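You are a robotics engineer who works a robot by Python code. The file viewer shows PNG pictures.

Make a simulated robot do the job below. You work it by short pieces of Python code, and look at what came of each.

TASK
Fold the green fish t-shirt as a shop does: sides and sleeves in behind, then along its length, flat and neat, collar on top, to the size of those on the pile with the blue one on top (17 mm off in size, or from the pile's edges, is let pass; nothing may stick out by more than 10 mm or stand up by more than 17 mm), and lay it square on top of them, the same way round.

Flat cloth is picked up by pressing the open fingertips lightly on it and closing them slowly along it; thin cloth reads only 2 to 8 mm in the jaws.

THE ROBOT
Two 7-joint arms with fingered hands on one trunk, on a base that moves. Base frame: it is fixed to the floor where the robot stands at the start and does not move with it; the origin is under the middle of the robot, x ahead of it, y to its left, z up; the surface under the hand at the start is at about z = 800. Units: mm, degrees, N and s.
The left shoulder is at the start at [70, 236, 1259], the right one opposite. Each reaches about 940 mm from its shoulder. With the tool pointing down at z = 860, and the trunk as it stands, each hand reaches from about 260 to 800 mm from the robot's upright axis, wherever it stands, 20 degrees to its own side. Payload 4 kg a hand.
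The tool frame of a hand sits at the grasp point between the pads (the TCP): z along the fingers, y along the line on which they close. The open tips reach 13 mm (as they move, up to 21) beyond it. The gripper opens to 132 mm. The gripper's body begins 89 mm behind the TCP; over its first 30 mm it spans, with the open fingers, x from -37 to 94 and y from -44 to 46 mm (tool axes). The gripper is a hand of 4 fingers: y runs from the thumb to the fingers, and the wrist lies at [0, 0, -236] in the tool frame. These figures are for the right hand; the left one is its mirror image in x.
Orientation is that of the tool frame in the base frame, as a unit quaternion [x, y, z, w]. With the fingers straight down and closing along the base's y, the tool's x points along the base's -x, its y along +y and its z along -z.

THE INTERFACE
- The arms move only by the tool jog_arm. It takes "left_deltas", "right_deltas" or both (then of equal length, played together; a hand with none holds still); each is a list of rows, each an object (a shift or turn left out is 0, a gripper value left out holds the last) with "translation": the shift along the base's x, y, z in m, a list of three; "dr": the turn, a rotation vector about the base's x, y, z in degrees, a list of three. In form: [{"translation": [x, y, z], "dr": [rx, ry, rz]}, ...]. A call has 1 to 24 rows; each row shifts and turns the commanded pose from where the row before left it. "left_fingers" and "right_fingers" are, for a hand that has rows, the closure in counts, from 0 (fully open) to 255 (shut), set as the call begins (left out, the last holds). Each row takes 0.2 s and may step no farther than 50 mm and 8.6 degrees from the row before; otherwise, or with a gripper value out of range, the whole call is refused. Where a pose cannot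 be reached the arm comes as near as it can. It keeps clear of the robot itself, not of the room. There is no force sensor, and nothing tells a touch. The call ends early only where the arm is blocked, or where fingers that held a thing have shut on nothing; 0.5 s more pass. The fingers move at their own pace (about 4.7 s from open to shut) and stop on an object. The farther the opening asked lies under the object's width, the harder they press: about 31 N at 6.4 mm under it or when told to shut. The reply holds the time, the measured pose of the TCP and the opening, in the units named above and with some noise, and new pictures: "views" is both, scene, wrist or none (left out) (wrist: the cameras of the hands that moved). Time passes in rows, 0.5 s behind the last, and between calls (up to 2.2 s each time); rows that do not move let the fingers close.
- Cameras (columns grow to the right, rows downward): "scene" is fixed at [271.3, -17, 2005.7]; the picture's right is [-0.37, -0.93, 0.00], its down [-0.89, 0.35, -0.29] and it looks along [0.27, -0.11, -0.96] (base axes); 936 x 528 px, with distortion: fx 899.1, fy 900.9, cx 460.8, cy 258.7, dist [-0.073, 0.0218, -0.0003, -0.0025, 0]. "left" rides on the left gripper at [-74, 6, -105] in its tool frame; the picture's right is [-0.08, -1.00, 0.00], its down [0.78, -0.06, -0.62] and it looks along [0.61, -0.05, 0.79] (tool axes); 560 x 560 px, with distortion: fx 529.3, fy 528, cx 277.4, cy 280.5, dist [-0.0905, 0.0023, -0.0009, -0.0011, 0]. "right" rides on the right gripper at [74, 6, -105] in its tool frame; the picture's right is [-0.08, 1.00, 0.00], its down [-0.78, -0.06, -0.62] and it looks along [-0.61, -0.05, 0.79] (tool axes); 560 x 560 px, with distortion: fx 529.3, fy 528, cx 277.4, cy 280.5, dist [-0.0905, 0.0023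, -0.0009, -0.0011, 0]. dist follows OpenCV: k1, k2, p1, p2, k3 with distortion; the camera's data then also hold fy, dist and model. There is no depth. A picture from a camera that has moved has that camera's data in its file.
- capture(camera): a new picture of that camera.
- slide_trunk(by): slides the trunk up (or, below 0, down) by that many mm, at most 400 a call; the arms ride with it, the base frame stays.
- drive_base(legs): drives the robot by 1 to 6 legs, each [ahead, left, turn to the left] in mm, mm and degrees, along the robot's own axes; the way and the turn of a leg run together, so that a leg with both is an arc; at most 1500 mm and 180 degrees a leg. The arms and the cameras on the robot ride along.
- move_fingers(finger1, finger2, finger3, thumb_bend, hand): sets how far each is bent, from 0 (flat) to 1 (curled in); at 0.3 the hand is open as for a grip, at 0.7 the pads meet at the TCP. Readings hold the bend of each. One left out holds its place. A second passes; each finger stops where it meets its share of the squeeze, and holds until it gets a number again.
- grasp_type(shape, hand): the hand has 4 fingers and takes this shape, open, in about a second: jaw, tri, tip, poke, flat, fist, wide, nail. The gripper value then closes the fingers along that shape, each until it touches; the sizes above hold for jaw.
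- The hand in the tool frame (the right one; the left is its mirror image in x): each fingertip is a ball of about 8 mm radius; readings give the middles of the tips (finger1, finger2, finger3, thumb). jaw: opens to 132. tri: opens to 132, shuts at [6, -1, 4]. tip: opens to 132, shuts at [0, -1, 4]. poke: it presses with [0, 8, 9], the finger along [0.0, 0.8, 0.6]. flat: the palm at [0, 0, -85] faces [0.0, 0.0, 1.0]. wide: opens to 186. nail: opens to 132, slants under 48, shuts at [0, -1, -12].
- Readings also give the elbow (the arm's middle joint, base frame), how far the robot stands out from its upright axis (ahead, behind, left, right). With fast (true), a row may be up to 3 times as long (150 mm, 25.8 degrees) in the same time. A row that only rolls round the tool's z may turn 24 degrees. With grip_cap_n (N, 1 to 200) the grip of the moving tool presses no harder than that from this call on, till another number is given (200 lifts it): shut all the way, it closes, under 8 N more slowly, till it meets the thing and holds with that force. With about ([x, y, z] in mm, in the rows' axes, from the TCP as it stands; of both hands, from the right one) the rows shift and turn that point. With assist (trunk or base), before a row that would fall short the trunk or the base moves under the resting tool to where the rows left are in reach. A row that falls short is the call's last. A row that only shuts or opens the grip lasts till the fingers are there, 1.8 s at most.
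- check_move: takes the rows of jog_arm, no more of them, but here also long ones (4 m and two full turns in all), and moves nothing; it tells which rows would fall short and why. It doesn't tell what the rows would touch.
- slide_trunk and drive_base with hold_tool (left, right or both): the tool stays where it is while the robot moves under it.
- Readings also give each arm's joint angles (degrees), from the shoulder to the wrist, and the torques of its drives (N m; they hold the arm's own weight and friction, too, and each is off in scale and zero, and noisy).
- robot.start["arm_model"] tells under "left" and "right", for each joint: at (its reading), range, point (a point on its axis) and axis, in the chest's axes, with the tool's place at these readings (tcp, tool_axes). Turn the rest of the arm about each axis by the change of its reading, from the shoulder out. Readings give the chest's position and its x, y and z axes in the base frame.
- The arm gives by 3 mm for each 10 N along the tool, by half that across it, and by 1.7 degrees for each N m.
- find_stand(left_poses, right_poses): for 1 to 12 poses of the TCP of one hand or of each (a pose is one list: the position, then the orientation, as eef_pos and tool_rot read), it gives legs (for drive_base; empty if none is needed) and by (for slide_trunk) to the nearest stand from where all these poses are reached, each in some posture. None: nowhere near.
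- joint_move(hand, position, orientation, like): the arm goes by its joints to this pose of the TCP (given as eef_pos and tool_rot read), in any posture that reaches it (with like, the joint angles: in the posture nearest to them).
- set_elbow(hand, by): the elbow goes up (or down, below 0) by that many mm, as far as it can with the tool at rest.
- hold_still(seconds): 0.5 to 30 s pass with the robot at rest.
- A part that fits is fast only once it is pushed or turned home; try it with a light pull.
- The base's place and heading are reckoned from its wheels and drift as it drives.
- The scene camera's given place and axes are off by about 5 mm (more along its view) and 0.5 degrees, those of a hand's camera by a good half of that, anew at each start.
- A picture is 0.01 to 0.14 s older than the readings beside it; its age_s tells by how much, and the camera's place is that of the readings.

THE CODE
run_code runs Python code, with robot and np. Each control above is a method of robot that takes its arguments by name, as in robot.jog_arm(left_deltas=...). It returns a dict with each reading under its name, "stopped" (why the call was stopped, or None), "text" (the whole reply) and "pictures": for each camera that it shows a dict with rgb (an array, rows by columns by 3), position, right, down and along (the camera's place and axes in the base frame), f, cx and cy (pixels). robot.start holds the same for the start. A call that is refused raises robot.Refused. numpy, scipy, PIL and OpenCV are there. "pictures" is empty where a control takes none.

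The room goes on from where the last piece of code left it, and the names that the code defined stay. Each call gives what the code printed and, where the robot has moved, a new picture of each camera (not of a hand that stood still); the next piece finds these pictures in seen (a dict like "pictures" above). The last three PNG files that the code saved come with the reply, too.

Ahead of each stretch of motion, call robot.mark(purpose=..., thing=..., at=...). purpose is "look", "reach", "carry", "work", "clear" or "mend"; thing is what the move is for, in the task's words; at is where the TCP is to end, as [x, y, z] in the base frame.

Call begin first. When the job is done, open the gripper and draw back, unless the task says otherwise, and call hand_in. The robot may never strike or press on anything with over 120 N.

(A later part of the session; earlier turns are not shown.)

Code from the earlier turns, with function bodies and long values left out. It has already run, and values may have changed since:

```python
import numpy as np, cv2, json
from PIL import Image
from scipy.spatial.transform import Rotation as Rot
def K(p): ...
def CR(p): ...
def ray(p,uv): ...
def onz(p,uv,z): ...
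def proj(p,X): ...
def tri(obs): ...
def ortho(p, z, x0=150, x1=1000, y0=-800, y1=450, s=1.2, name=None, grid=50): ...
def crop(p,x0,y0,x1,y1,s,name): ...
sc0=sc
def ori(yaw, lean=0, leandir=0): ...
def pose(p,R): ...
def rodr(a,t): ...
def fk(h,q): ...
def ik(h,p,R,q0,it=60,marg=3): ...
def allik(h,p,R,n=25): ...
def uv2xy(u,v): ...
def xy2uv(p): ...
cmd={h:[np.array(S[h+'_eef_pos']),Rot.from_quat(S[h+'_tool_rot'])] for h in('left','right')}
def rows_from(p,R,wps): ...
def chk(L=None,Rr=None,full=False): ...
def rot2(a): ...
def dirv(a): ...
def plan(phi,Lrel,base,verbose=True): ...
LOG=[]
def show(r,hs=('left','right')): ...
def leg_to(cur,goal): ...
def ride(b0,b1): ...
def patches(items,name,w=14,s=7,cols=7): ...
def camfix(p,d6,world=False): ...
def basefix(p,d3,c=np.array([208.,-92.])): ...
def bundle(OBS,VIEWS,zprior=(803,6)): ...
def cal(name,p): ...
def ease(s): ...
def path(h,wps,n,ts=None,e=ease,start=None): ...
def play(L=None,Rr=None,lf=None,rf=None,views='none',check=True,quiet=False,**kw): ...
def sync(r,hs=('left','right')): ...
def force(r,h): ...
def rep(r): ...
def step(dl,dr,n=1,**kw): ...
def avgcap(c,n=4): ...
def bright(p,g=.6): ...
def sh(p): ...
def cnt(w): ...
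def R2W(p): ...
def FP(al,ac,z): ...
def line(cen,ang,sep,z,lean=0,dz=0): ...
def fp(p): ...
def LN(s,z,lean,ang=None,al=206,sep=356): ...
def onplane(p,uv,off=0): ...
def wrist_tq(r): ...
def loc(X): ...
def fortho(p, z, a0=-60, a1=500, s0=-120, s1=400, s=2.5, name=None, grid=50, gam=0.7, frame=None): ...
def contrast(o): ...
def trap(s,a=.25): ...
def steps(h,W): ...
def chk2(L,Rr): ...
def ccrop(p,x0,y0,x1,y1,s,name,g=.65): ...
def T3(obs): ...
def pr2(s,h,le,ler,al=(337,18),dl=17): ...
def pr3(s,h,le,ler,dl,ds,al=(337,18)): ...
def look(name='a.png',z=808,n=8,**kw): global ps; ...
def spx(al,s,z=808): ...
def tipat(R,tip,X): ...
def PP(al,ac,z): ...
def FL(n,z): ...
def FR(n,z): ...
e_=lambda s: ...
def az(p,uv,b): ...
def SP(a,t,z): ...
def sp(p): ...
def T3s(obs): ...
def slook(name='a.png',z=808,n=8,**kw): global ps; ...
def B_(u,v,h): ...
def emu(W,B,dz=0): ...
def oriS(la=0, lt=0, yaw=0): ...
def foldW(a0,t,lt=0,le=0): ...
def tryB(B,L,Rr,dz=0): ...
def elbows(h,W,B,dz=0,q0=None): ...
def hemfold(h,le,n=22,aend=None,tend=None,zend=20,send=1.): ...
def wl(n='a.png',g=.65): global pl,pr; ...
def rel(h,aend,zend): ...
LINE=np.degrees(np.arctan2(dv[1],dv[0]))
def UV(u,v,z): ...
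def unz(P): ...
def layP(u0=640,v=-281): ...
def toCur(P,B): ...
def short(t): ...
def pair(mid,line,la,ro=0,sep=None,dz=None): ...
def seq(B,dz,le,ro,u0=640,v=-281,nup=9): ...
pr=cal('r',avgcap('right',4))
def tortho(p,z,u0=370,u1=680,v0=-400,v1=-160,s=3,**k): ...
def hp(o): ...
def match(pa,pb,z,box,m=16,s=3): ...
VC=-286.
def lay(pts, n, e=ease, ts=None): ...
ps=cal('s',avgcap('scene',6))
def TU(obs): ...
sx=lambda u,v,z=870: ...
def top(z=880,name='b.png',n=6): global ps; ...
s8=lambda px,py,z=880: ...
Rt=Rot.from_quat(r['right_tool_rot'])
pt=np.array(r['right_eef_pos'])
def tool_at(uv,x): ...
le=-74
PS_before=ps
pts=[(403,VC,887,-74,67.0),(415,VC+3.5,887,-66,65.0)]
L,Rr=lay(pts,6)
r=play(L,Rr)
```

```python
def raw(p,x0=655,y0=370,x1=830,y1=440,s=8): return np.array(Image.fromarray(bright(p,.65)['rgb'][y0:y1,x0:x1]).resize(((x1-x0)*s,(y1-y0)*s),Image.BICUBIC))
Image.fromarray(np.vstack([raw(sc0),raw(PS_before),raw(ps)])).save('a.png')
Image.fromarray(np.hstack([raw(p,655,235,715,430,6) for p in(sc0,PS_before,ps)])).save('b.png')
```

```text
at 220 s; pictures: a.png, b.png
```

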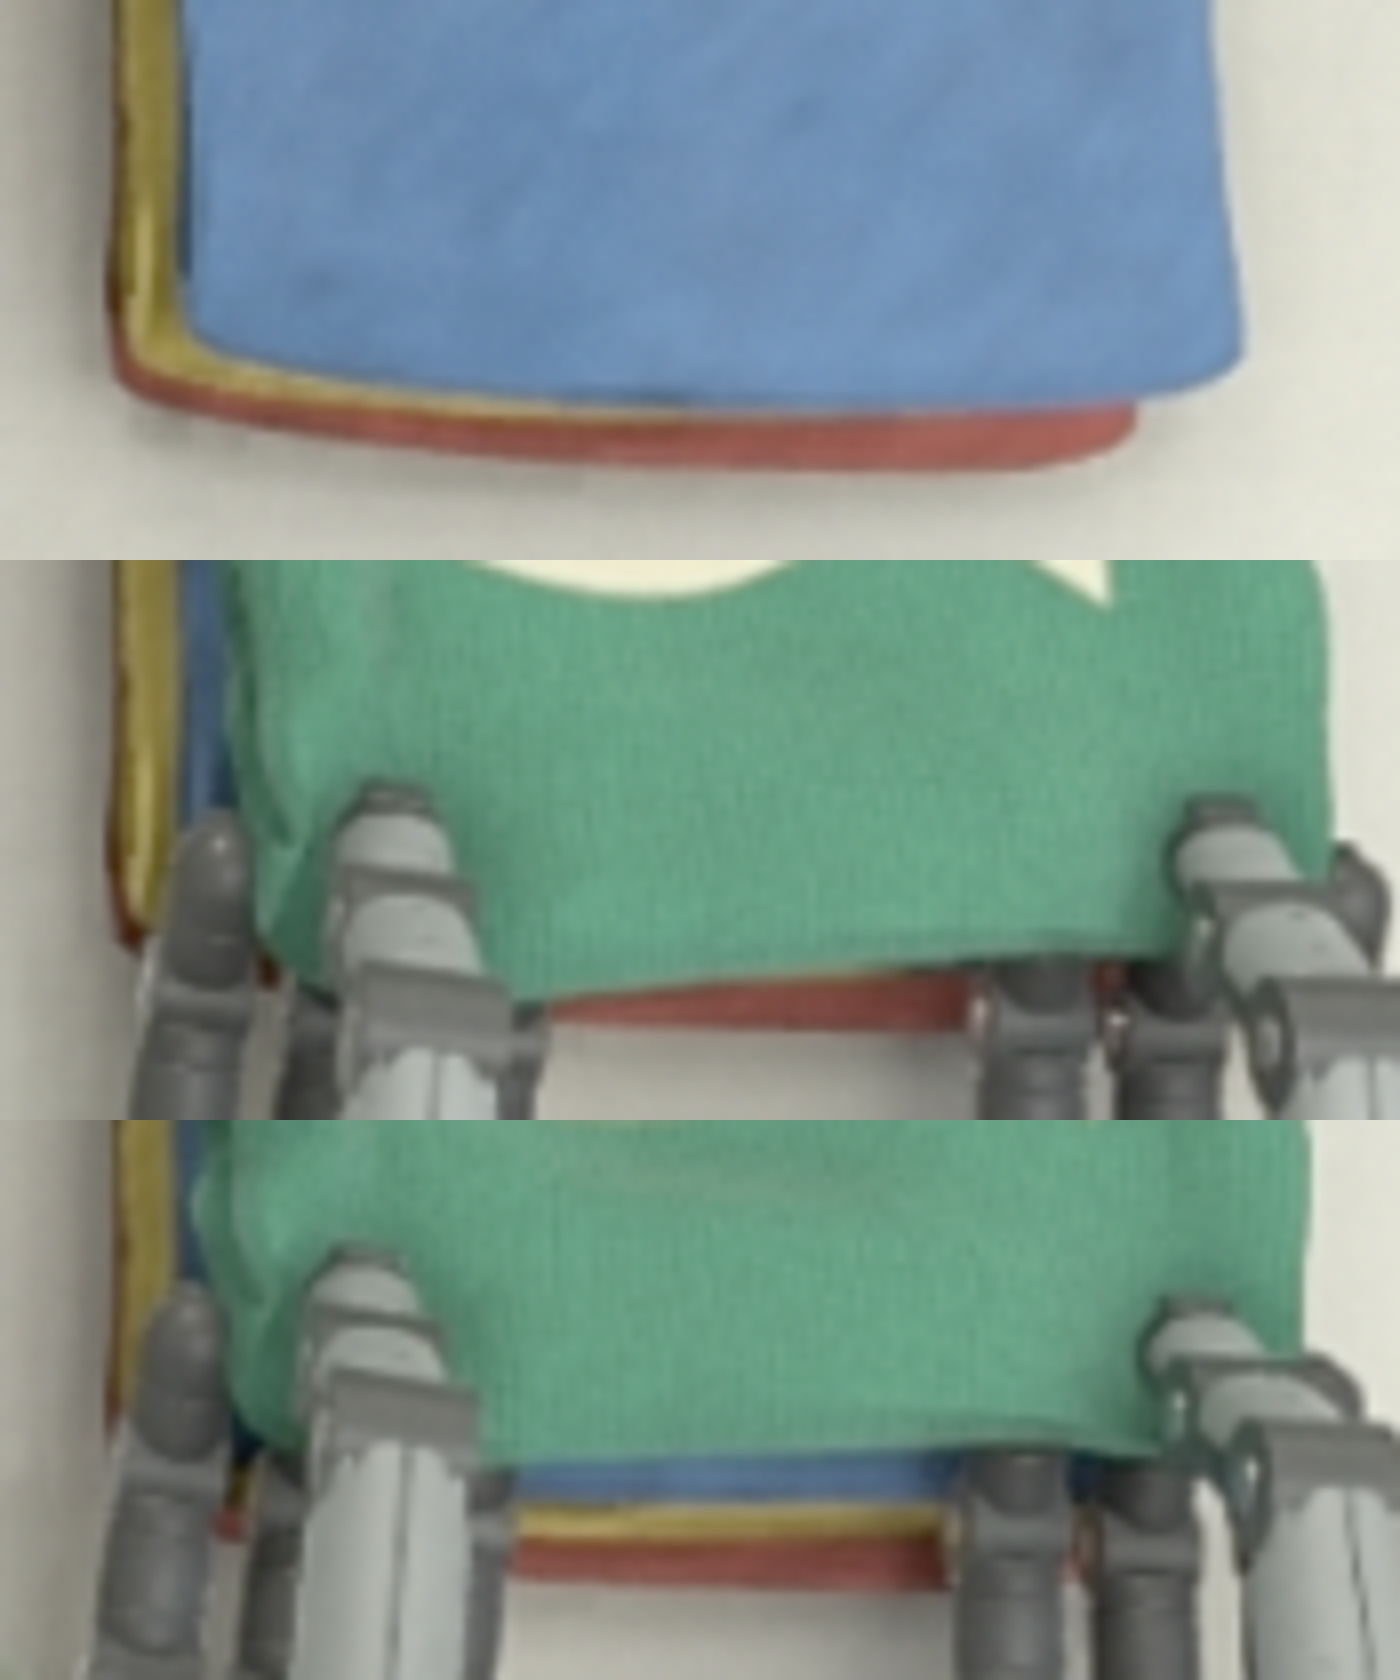

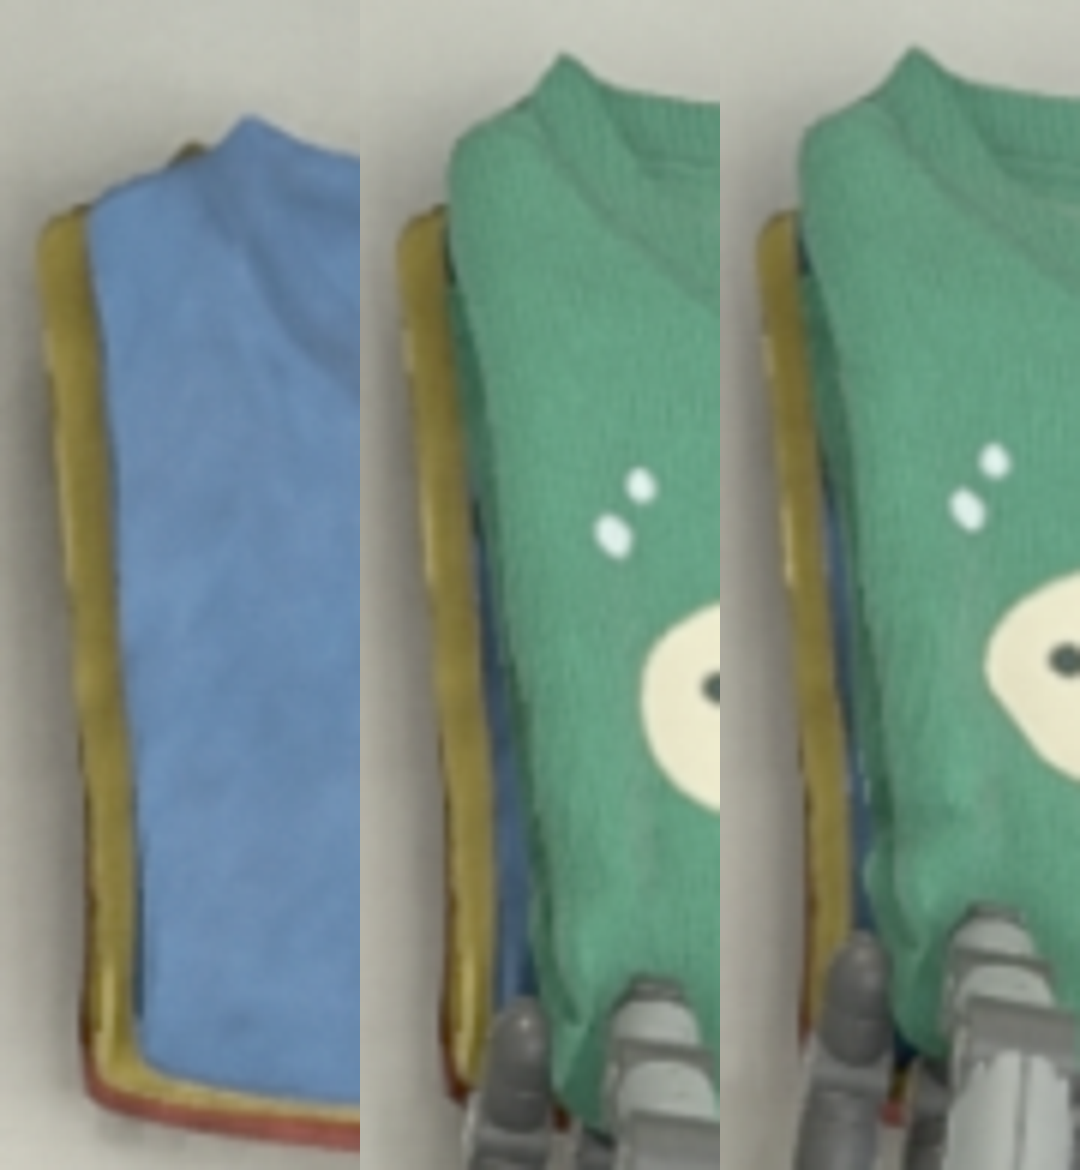

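```python
pts=[(415,VC+3.5,887,-66,65.0),(408,VC+2.5,892,-46,66.0)]
L,Rr=lay(pts,5)
L2,R2=lay([pts[-1],(404,VC+2,894,-34,66.3),(405,VC+1,898,-18,66.8),(412,VC,909,-7,67)],10,e=lambda s:trap(s,.2))
L3,R3=lay([(412,VC,909,-7,67),(412,VC,879,-7,67),(420,VC,879,-7,67),(405,VC,886,-30,67),(395,VC,888,-40,67)],6)
print(steps('left',L),short(chk2(L+L2+L3,Rr+R2+R3)))
```

```text
(3, np.float64(5.9)) every row is in reach
at 220 s; pictures: scene
```

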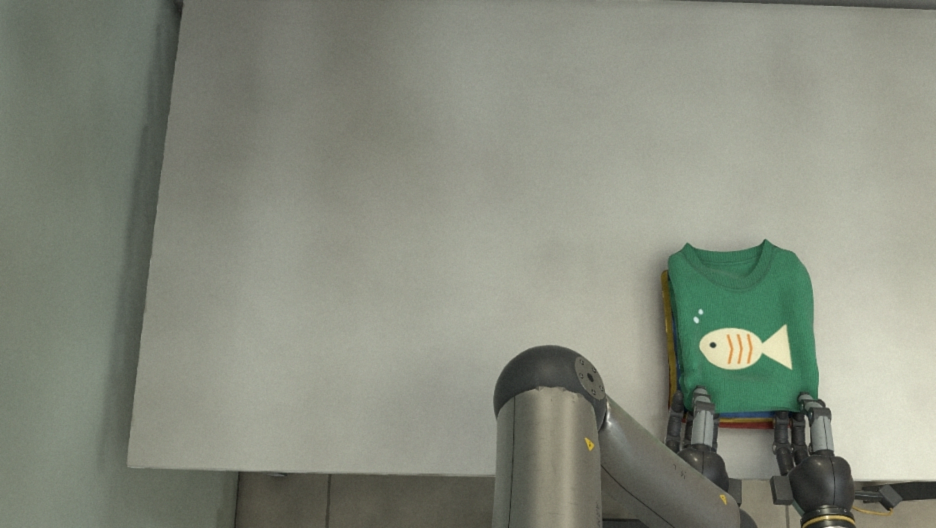

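```python
pts=[(415,VC+3.5,887,-66,65.0),(413,VC+3,891,-58,65.4),(411,VC+2.5,892,-46,66.0)]
L,Rr=lay(pts,5,ts=[0,.45,1])
r=play(L,Rr)
L2,R2=lay([pts[-1],(407,VC+2,894,-34,66.3),(406,VC+1,899,-18,66.8),(411,VC,911,-7,67)],10,e=lambda s:trap(s,.2),ts=[0,.33,.66,1])
r=play(L2,R2,cnt(42),cnt(42))
wl();top()
```

```text
t 221.4 stopped None base [-74.3, -196.6, -23.0] chest [-68.9, -200.4, 1405.0]
  left [299.1, -358.0, 894.3] dcmd [0.6 0.  0.6] [-0.1 -0.1  0.1] w 2.9 q [63.3, 8.7, -121.8, 110.5, -65.1, -83.7, 7.6] elbow uv [385.  48.] 1234.2
  right [243.8, -480.0, 890.8] dcmd [-0.2  0.4  0.6] [ 0.1  0.2 -0.2] w 2.2 q [-2.0, 34.9, -71.1, 119.1, 66.1, -50.8, -168.5] elbow uv [  76. -621.] 1102.7
t 225.0 stopped None base [-74.3, -196.6, -23.0] chest [-68.2, -199.9, 1404.6]
  left [297.3, -359.8, 912.4] dcmd [ 0.9  0.1 -0.3] [-0.1 -0.2  0.1] w 43.0 q [73.4, 14.3, -105.5, 105.5, -70.1, -28.0, -2.7] elbow uv [409.  78.] 1298.0
  right [244.1, -483.1, 908.9] dcmd [-0.   0.  -0.3] [ 0.3  0.2 -0. ] w 41.4 q [-11.8, -0.7, -11.9, 120.2, -4.6, -101.3, -163.4] elbow uv [  37. -436.] 1058.9
at 225 s; pictures: scene, right, left, a.png, b.png
```

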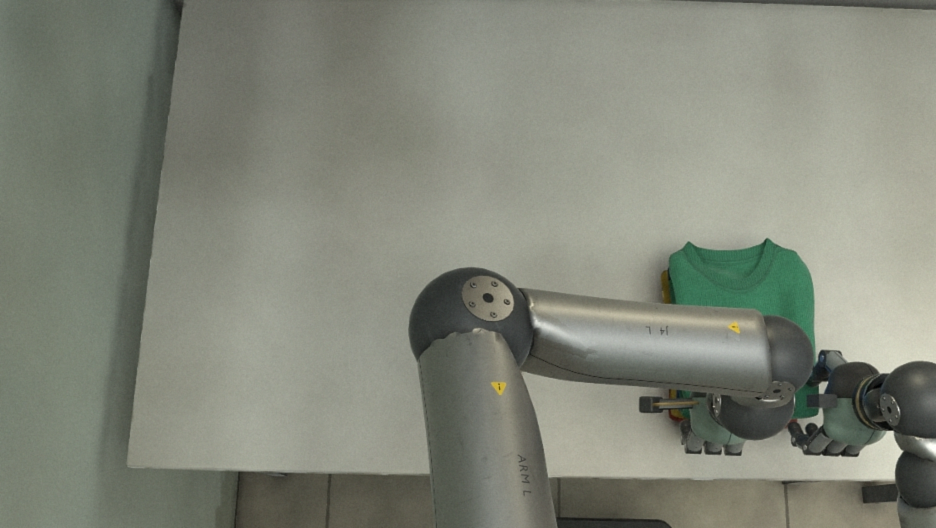

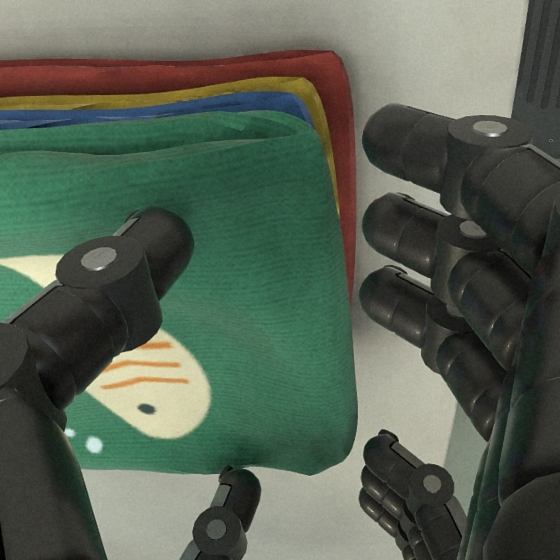

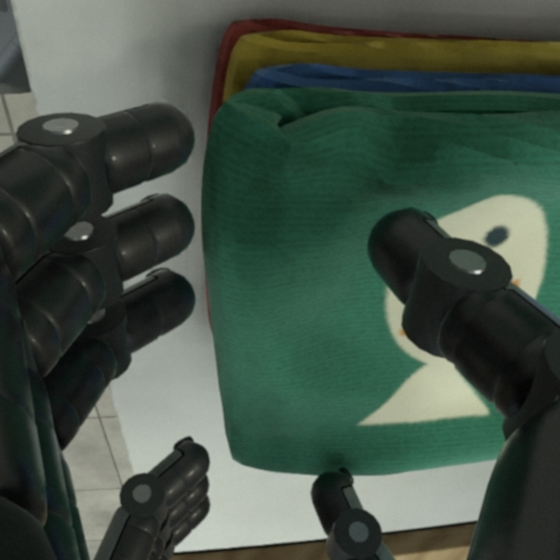

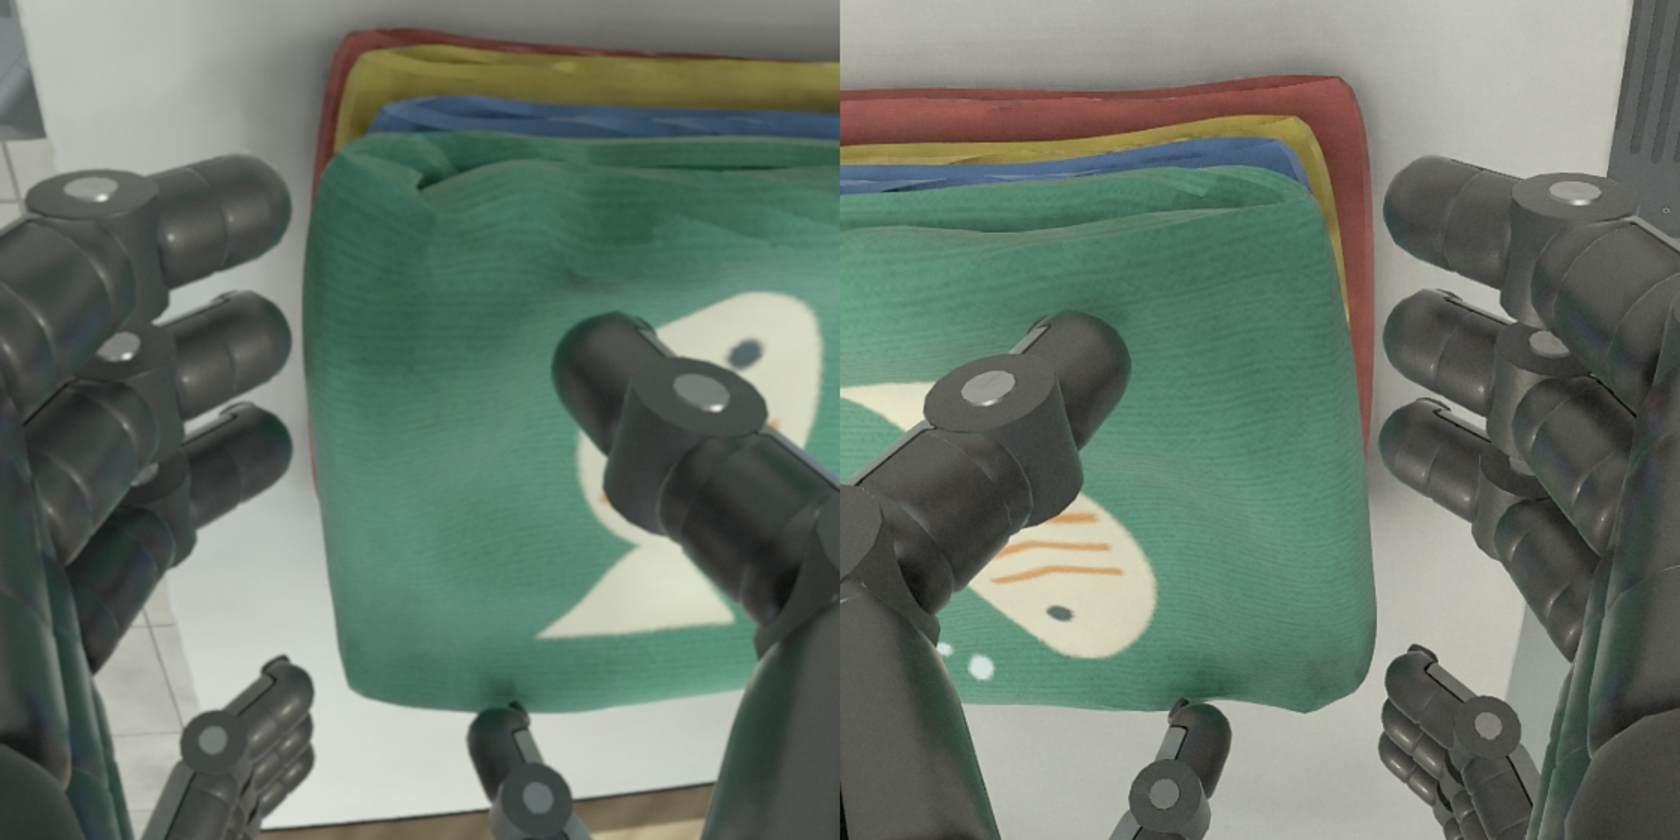

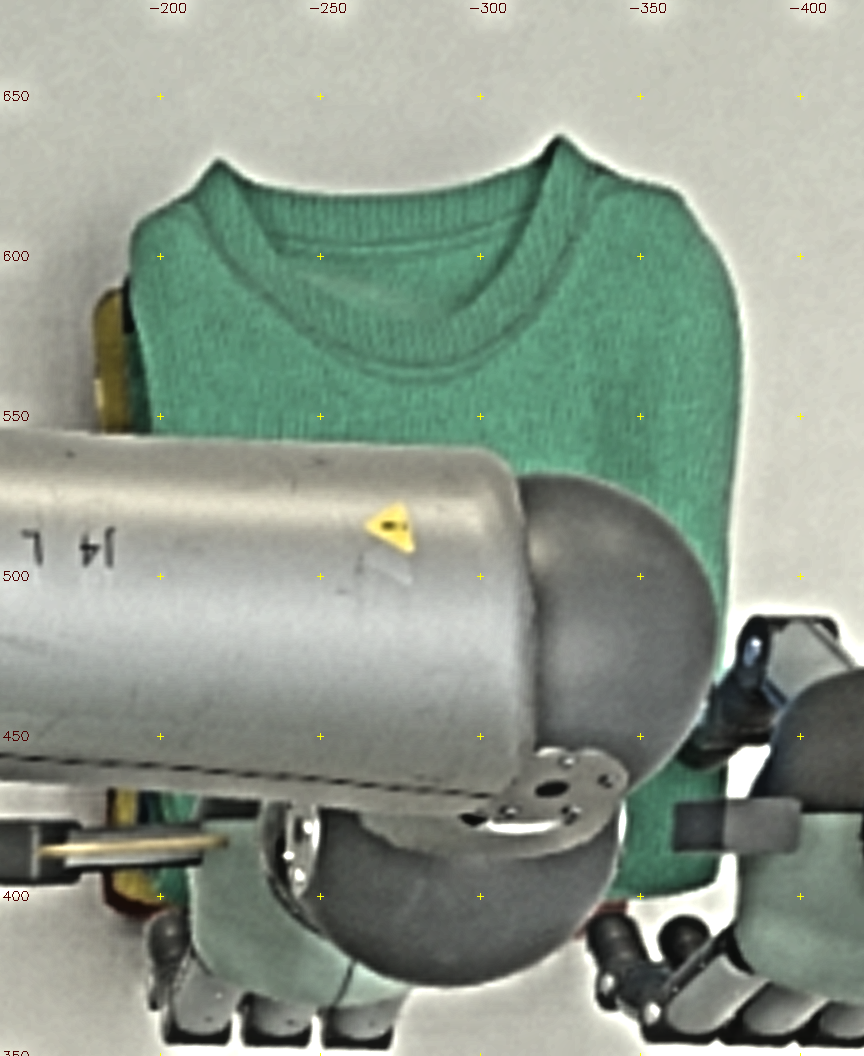

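```python
pl=cal('l',avgcap('left',6));pr=cal('r',avgcap('right',6));REL={'l':pl,'r':pr,'s':ps}
r=LOG[-1]
print('eye',TU([(pl,(497,236)),(pr,(146.5,409))]))
print('L apex',[xy2uv(onz(pl,uv,873)).round(1).tolist() for uv in((210,125),(202,190),(204,250),(213,330),(224,410),(231,455))])
print('R apex',[xy2uv(onz(pr,uv,873)).round(1).tolist() for uv in((320,138),(333,190),(343,250),(352,330),(358,410),(354,450))])
print('scene apex',[xy2uv(onz(ps,s8(*uv),873)).round(1).tolist() for uv in((650,898),(715,888),(165,900))])
print('red apex L',[xy2uv(onz(pl,uv,812)).round(1).tolist() for uv in((222,38),(211,100),(209,320))],'R',[xy2uv(onz(pr,uv,812)).round(1).tolist() for uv in((345,65),(354,150),(354,290))])
print('blue corner L',xy2uv(onz(pl,(250,78),850)).round(1),'R',xy2uv(onz(pr,(305,100),850)).round(1))
for h,p in(('left',pr),('right',pl)):
    R=Rot.from_quat(r[h+'_tool_rot']);P=R.apply(r[h+'_fingertips'])+r[h+'_eef_pos'];print(h,proj(p,P).round(1).tolist(),[(xy2uv(q).round(1).tolist(),round(q[2],1)) for q in P])
a=tortho(pl,884,u0=370,u1=540,v0=-400,v1=-170,s=3.5);b=tortho(pr,884,u0=370,u1=540,v0=-400,v1=-170,s=3.5)
Image.fromarray(np.hstack([contrast(a),contrast(b)])).save('a.png')
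ccrop(pl,120,420,400,560,4,'b.png');ccrop(pr,180,420,460,560,4,'c.png')
```

```text
eye ([487.8, -240.0], np.float64(884.4), [0.4, 0.4])
L apex [[397.8, -206.9], [394.8, -227.8], [394.4, -251.0], [396.1, -290.1], [399.2, -344.1], [401.9, -385.1]]
R apex [[403.7, -362.4], [400.7, -344.9], [398.3, -321.4], [395.8, -282.1], [393.6, -228.8], [395.6, -193.8]]
scene apex [[400.2, -355.8], [403.4, -376.3], [399.6, -203.3]]
red apex L [[403.6, -203.2], [399.1, -226.6], [394.1, -349.6]] R [[397.6, -361.0], [394.9, -325.4], [395.9, -245.9]]
blue corner L [ 410.5 -202.9] R [ 409.6 -364.2]
left [[376.8, 505.8], [378.7, 486.0], [384.5, 461.4], [239.5, 498.2]] [([384.8, -195.4], np.float64(902.2)), ([384.6, -218.2], np.float64(903.8)), ([383.1, -241.5], np.float64(905.1)), ([443.0, -219.4], np.float64(913.3))]
right [[190.2, 498.3], [187.3, 477.9], [184.9, 454.2], [327.8, 484.2]] [([381.9, -374.9], np.float64(898.9)), ([382.1, -352.5], np.float64(900.1)), ([382.8, -329.1], np.float64(902.0)), ([441.1, -352.9], np.float64(908.4))]
at 225 s; pictures: a.png, b.png, c.png
```

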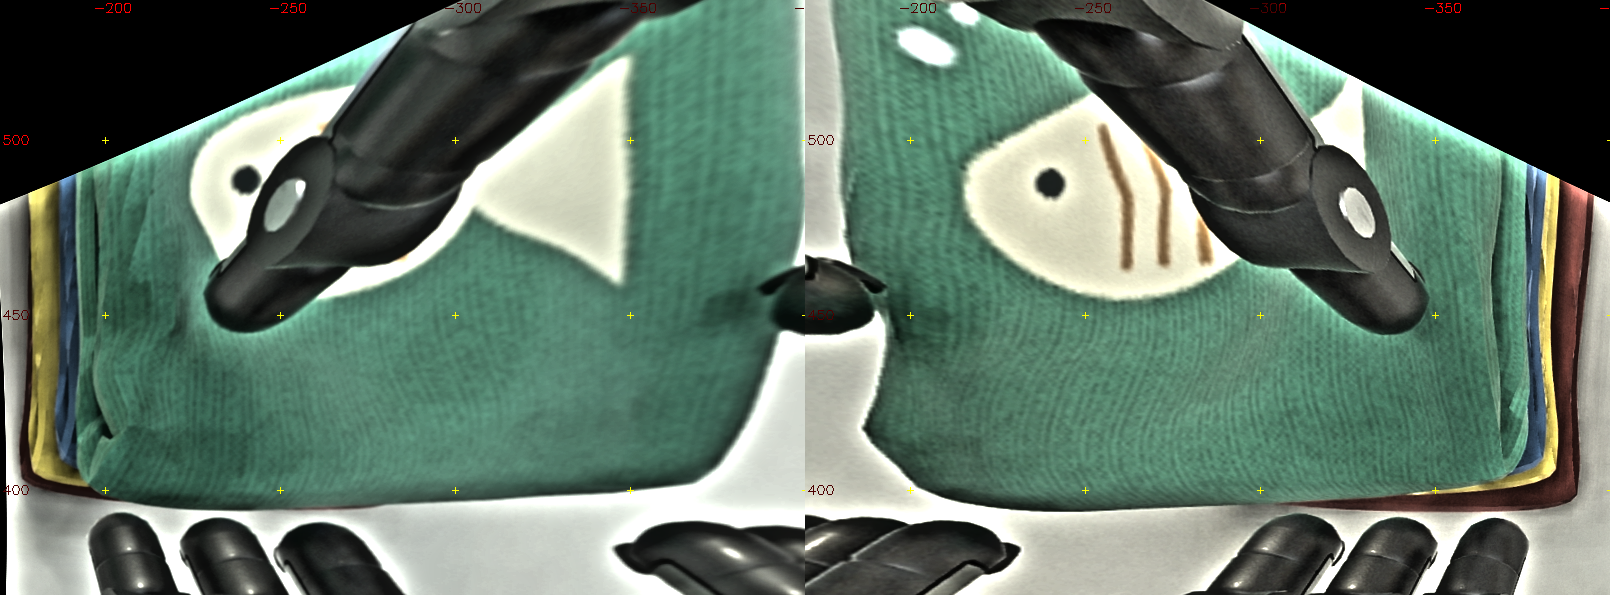

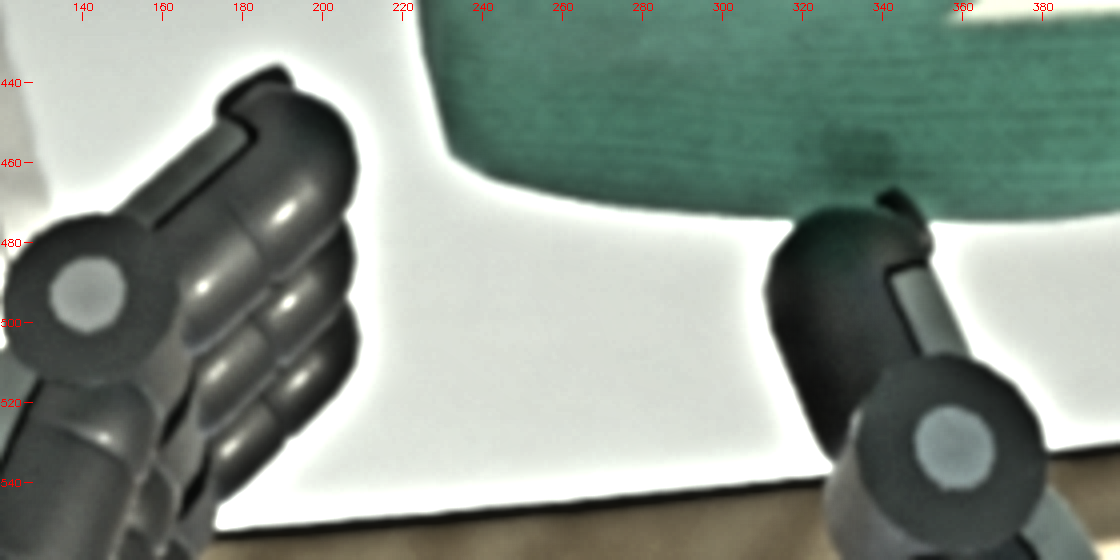

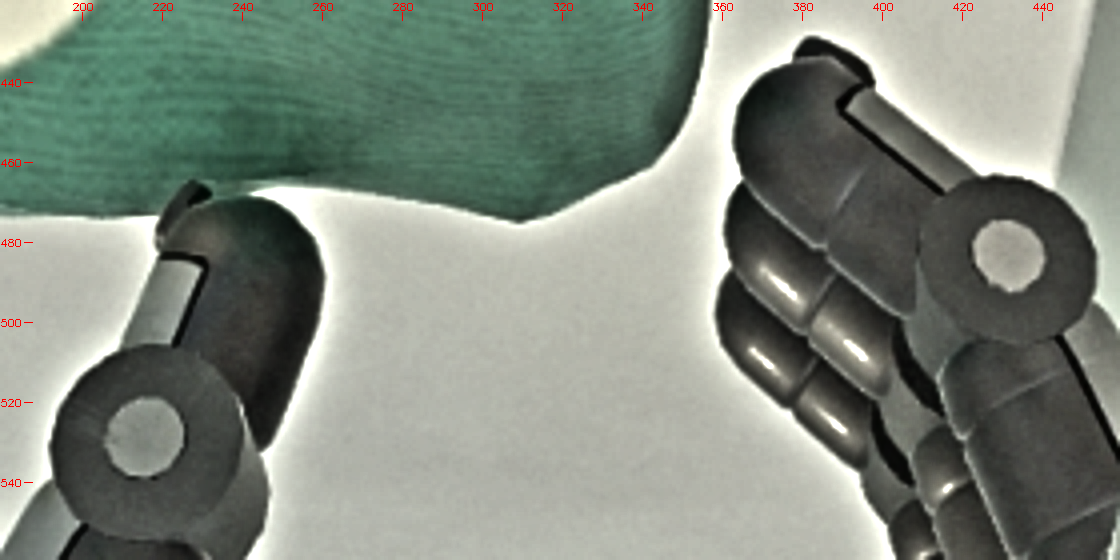

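```python
def oriP(la,line,ro): return Rot.from_euler('z',line-LINE,degrees=True)*oriS(la,0,3.5)*Rot.from_euler('y',ro,degrees=True)
TH=14
def tcp_from_thumb(u,v,z,R): return UV(u,v,z)-R.apply([0,-32,4])
RL,RR=oriP(-TH,69.5,2),oriP(-TH,69.5,-2)
pL=tcp_from_thumb(430.5,-221,879+4,RL);pR=tcp_from_thumb(439.5,-349,879,RR)
print(xy2uv(pL),pL[2],xy2uv(pR),pR[2])
L=path('left',[(pL+[0,0,16],RL),(pL+[0,0,2],RL)],7,ts=[0,.55,1]);Rr=path('right',[(pR+[0,0,16],RR),(pR+[0,0,2],RR)],7,ts=[0,.55,1])
cl=lambda p,R,d:(p+R.apply([0,-d,0]),R)
L2=[cl(pL,RL,19)];R2=[cl(pR,RR,19)]
def pair2(u,v,z,la,line,ro,sep=128): return pair(UV(u,v,z),line,la,ro,sep=sep,dz=4)
Q=[pair2(*x) for x in((425,-285,895,-22,69,3),(470,-285,940,-22,68,4),(520,-285,975,-18,67.5,4),(570,-285,1010,-12,67.5,4),(520,-285,963,-22,67.5,4),(445,-286,908,-37,67.5,4),(410,-286,892,-50,67.5,4),(380,-286,895,-45,67.5,4))]
a,b=unz(Q)
print(steps('left',L),short(chk2(L+L2+a,Rr+R2+b)))
```

```text
[ 398.48439434 -221.41970321] 879.1496956737485 [ 407.48877504 -349.69883436] 875.1538191130545
(8, np.float64(2.9)) every row is in reach
at 225 s; pictures: scene
```

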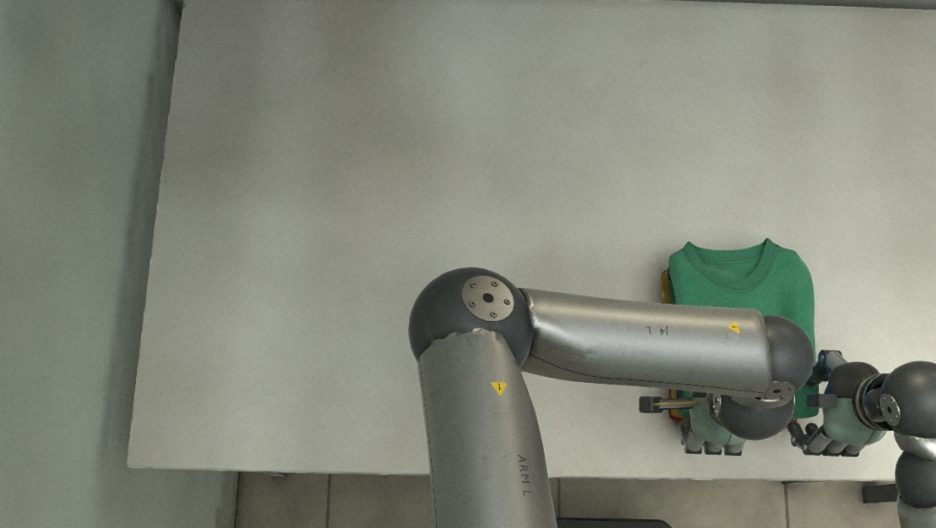

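```python
L=path('left',[(pL+[0,0,20],RL),(pL+[0,0,1],RL)],8,ts=[0,.5,1]);Rr=path('right',[(pR+[0,0,20],RR),(pR+[0,0,1],RR)],8,ts=[0,.5,1])
robot.mark(purpose='mend',thing='green fish t-shirt',at=pL.round().tolist())
r=play(L,Rr);rep(r)
wl()
```

```text
t 227.0 stopped None base [-74.4, -196.6, -23.0] chest [-69.4, -199.7, 1405.0]
  left [284.3, -357.4, 880.6] dcmd [ 0.9 -0.3  0.5] [ 0.1 -0.1 -0.2] w 43.0 q [72.5, 8.8, -113.7, 105.0, -67.4, -37.8, 5.8] elbow uv [409.  46.] 1288.1
  right [242.9, -479.1, 876.9] dcmd [ 0.3 -0.1  0.7] [ 0.  -0.  -0.1] w 41.8 q [-14.5, 10.0, -20.0, 118.9, -5.8, -88.3, -153.3] elbow uv [  20. -496.] 1065.1
 l cmd 880.1 dz 0.5 tipz 4.6 w 43.0 tq [16.57 -1.42  7.24  2.68  0.03] | r cmd 876.2 dz 0.7 tipz 5.0 w 41.8 tq [0.95 0.85 0.86 5.22 0.34] |
at 227 s; pictures: scene, right, left, a.png
```

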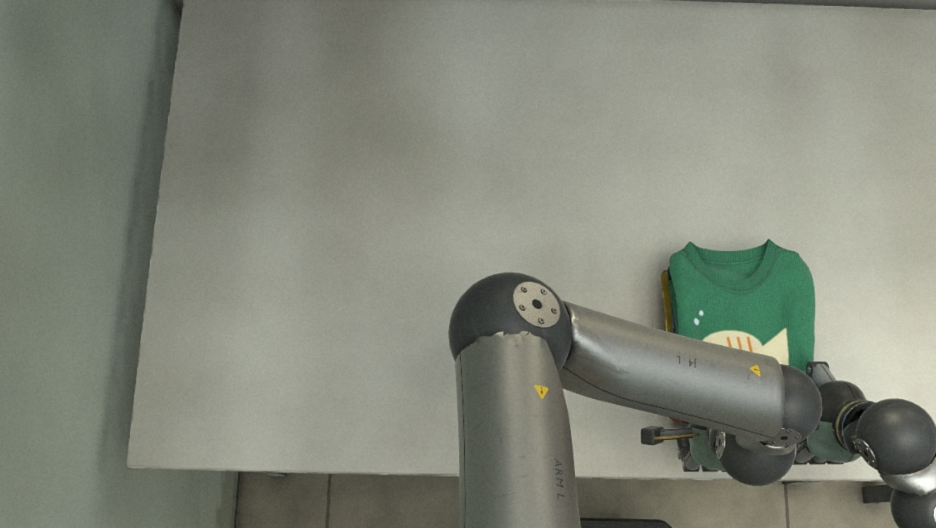

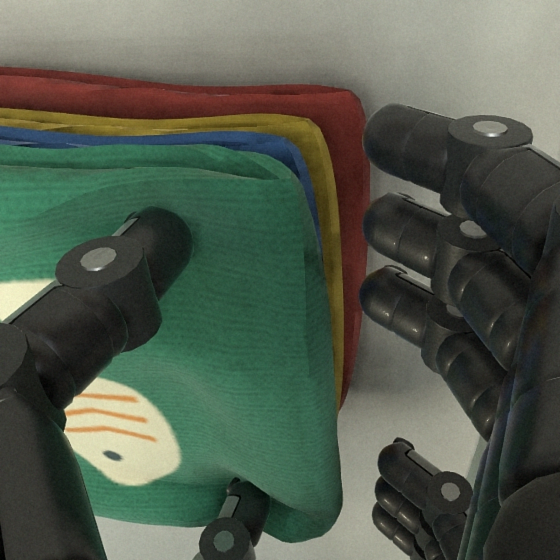

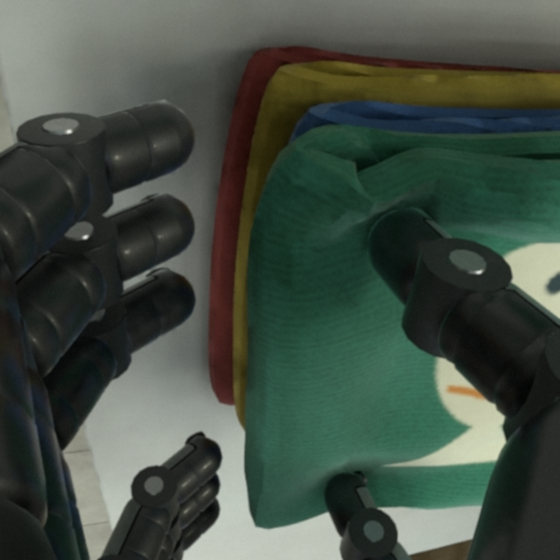

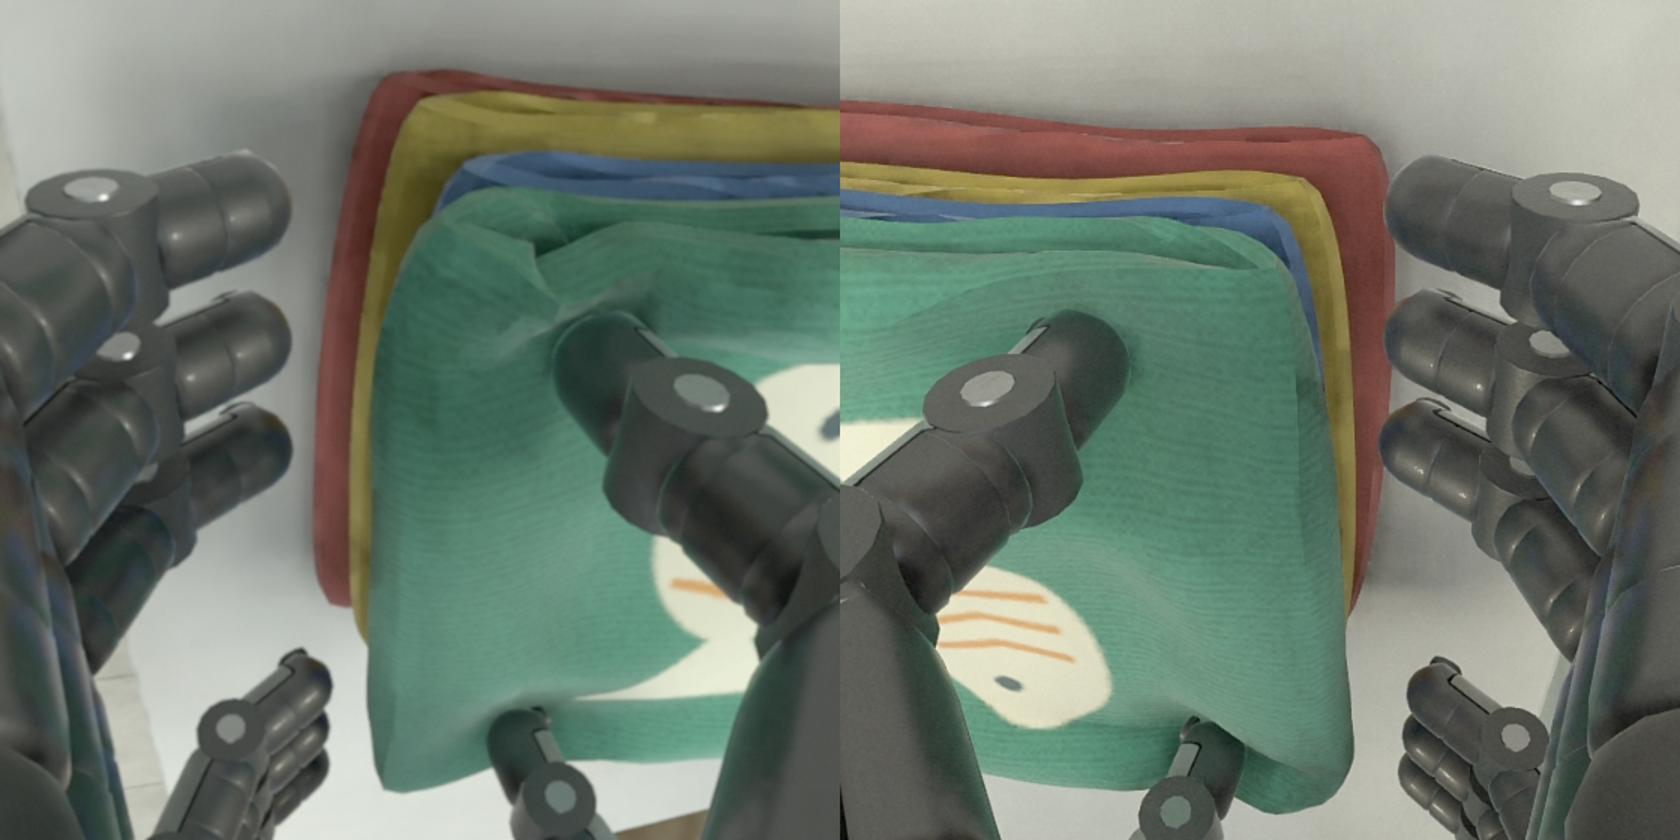

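```python
ds=[2.8,5.6,8.4,11.2,14,16.5,18,18]
L=[cl(cmd['left'][0],RL,d) for d in ds];Rr=[cl(cmd['right'][0],RR,d) for d in ds]
r=play(L,Rr,255,255,grip_cap_n=12);rep(r)
print(r['left_fingertips'],r['right_fingertips'])
wl();top()
```

```text
t 229.1 stopped None base [-74.4, -196.6, -23.0] chest [-69.8, -199.4, 1404.9]
  left [300.2, -364.1, 885.7] dcmd [ 0.5 -0.7  1.2] [ 0.1  0.  -0.2] w 3.2 q [73.4, 9.5, -112.7, 103.4, -66.6, -35.9, 3.1] elbow uv [411.  50.] 1294.9
  right [258.3, -484.9, 881.5] dcmd [-0.6  0.5  1. ] [-0.   0.1 -0.1] w 2.6 q [-12.1, 7.8, -18.6, 117.2, -6.7, -89.6, -154.8] elbow uv [  34. -484.] 1061.1
 l cmd 884.5 dz 1.2 tipz 5.6 w 3.2 tq [17.46 -0.14  7.01  2.5  -0.02] | r cmd 880.5 dz 1.0 tipz 6.2 w 2.6 tq [2.82 0.88 1.15 4.88 0.43] |
[[-23.7, 6.0, 6.0], [-0.4, 8.0, 7.2], [23.3, 8.9, 5.5], [0.1, -17.2, 3.7]] [[23.6, 1.7, 5.7], [0.3, 18.6, 7.3], [-22.1, 4.7, 6.6], [-0.3, -15.2, 5.2]]
at 230 s; pictures: scene, right, left, a.png, b.png
```

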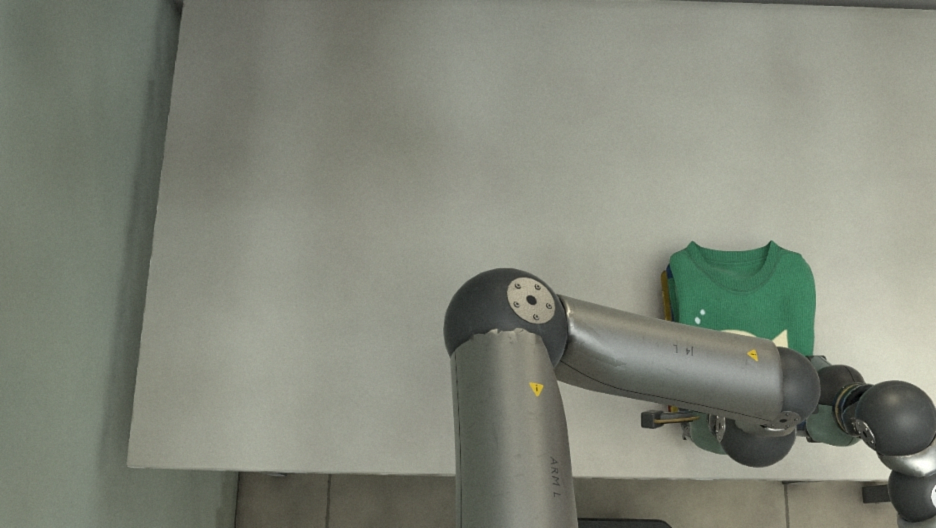

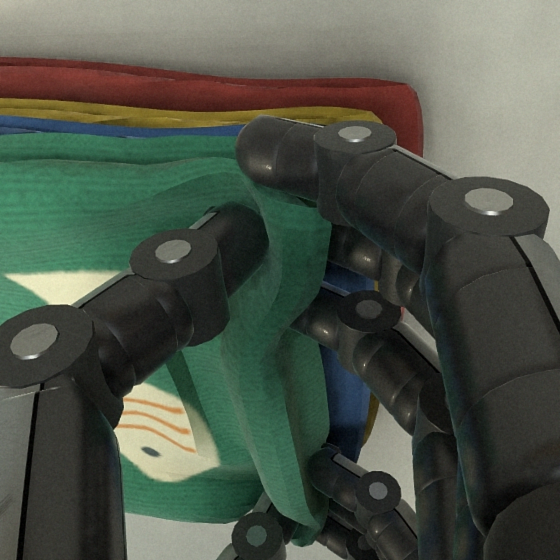

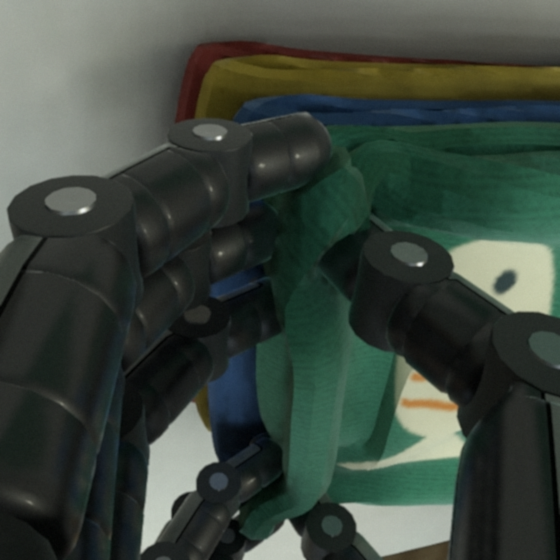

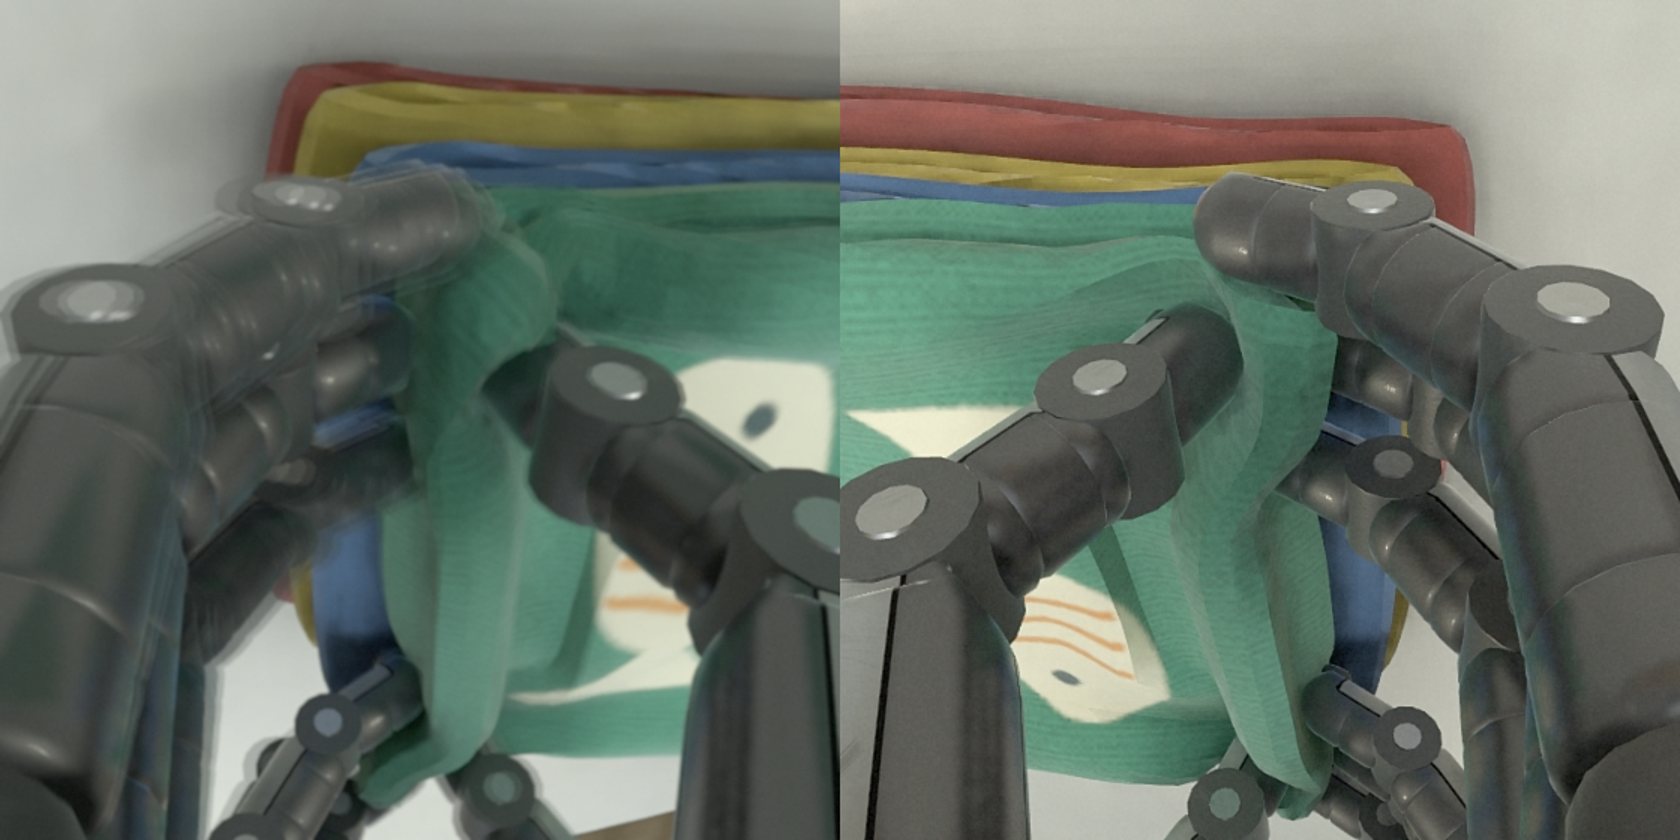

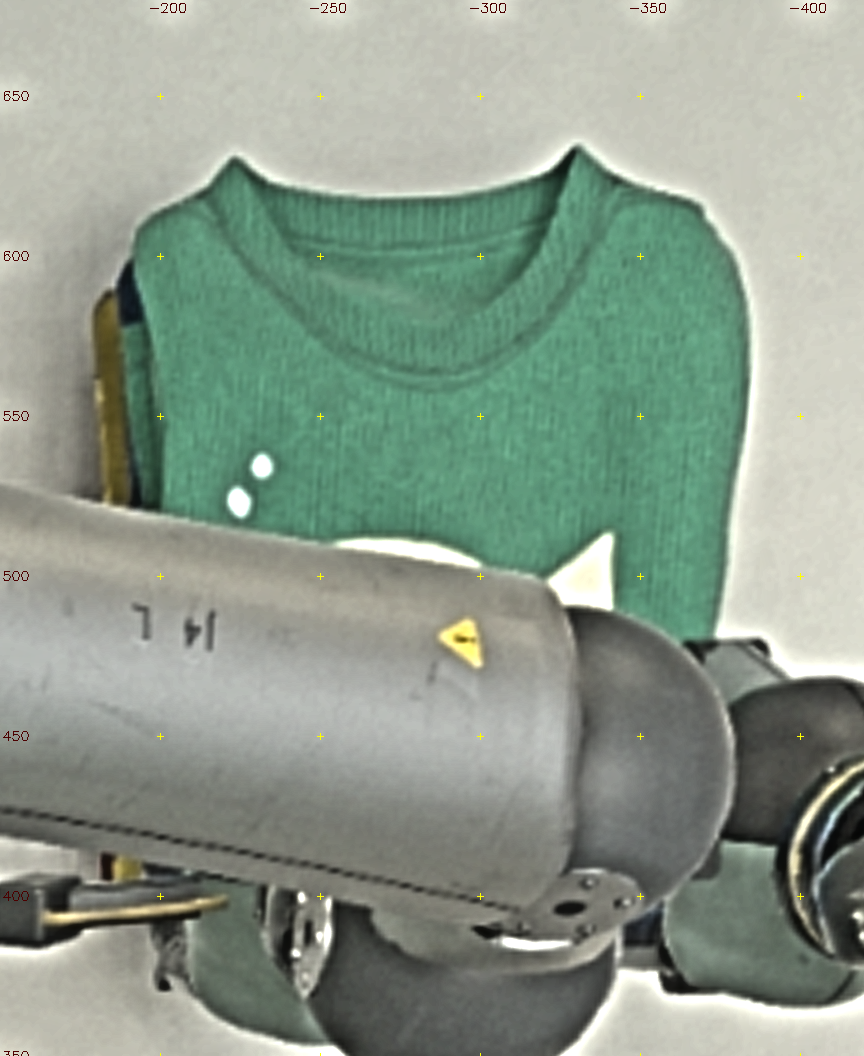

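```python
r=step([0,0,12],[0,0,12],n=4);rep(r)
print(r['left_fingertips'],r['right_fingertips'])
wl();top()
```

```text
l cmd 896.5 dz -0.7 tipz 4.3 w 2.2 tq [18.19 -0.69  7.42  2.76 -0.13] | r cmd 892.5 dz -0.2 tipz 3.7 w 1.4 tq [3.18 0.76 1.48 6.34 0.4 ] |
[[-23.0, -2.2, 4.9], [-0.1, 6.9, 4.9], [23.5, 0.6, 4.6], [-0.2, -16.6, 2.8]] [[23.1, -2.9, 1.6], [-0.3, 14.4, 4.9], [-22.8, 2.9, 5.3], [0.2, -9.5, 2.9]]
at 232 s; pictures: scene, right, left, a.png, b.png
```

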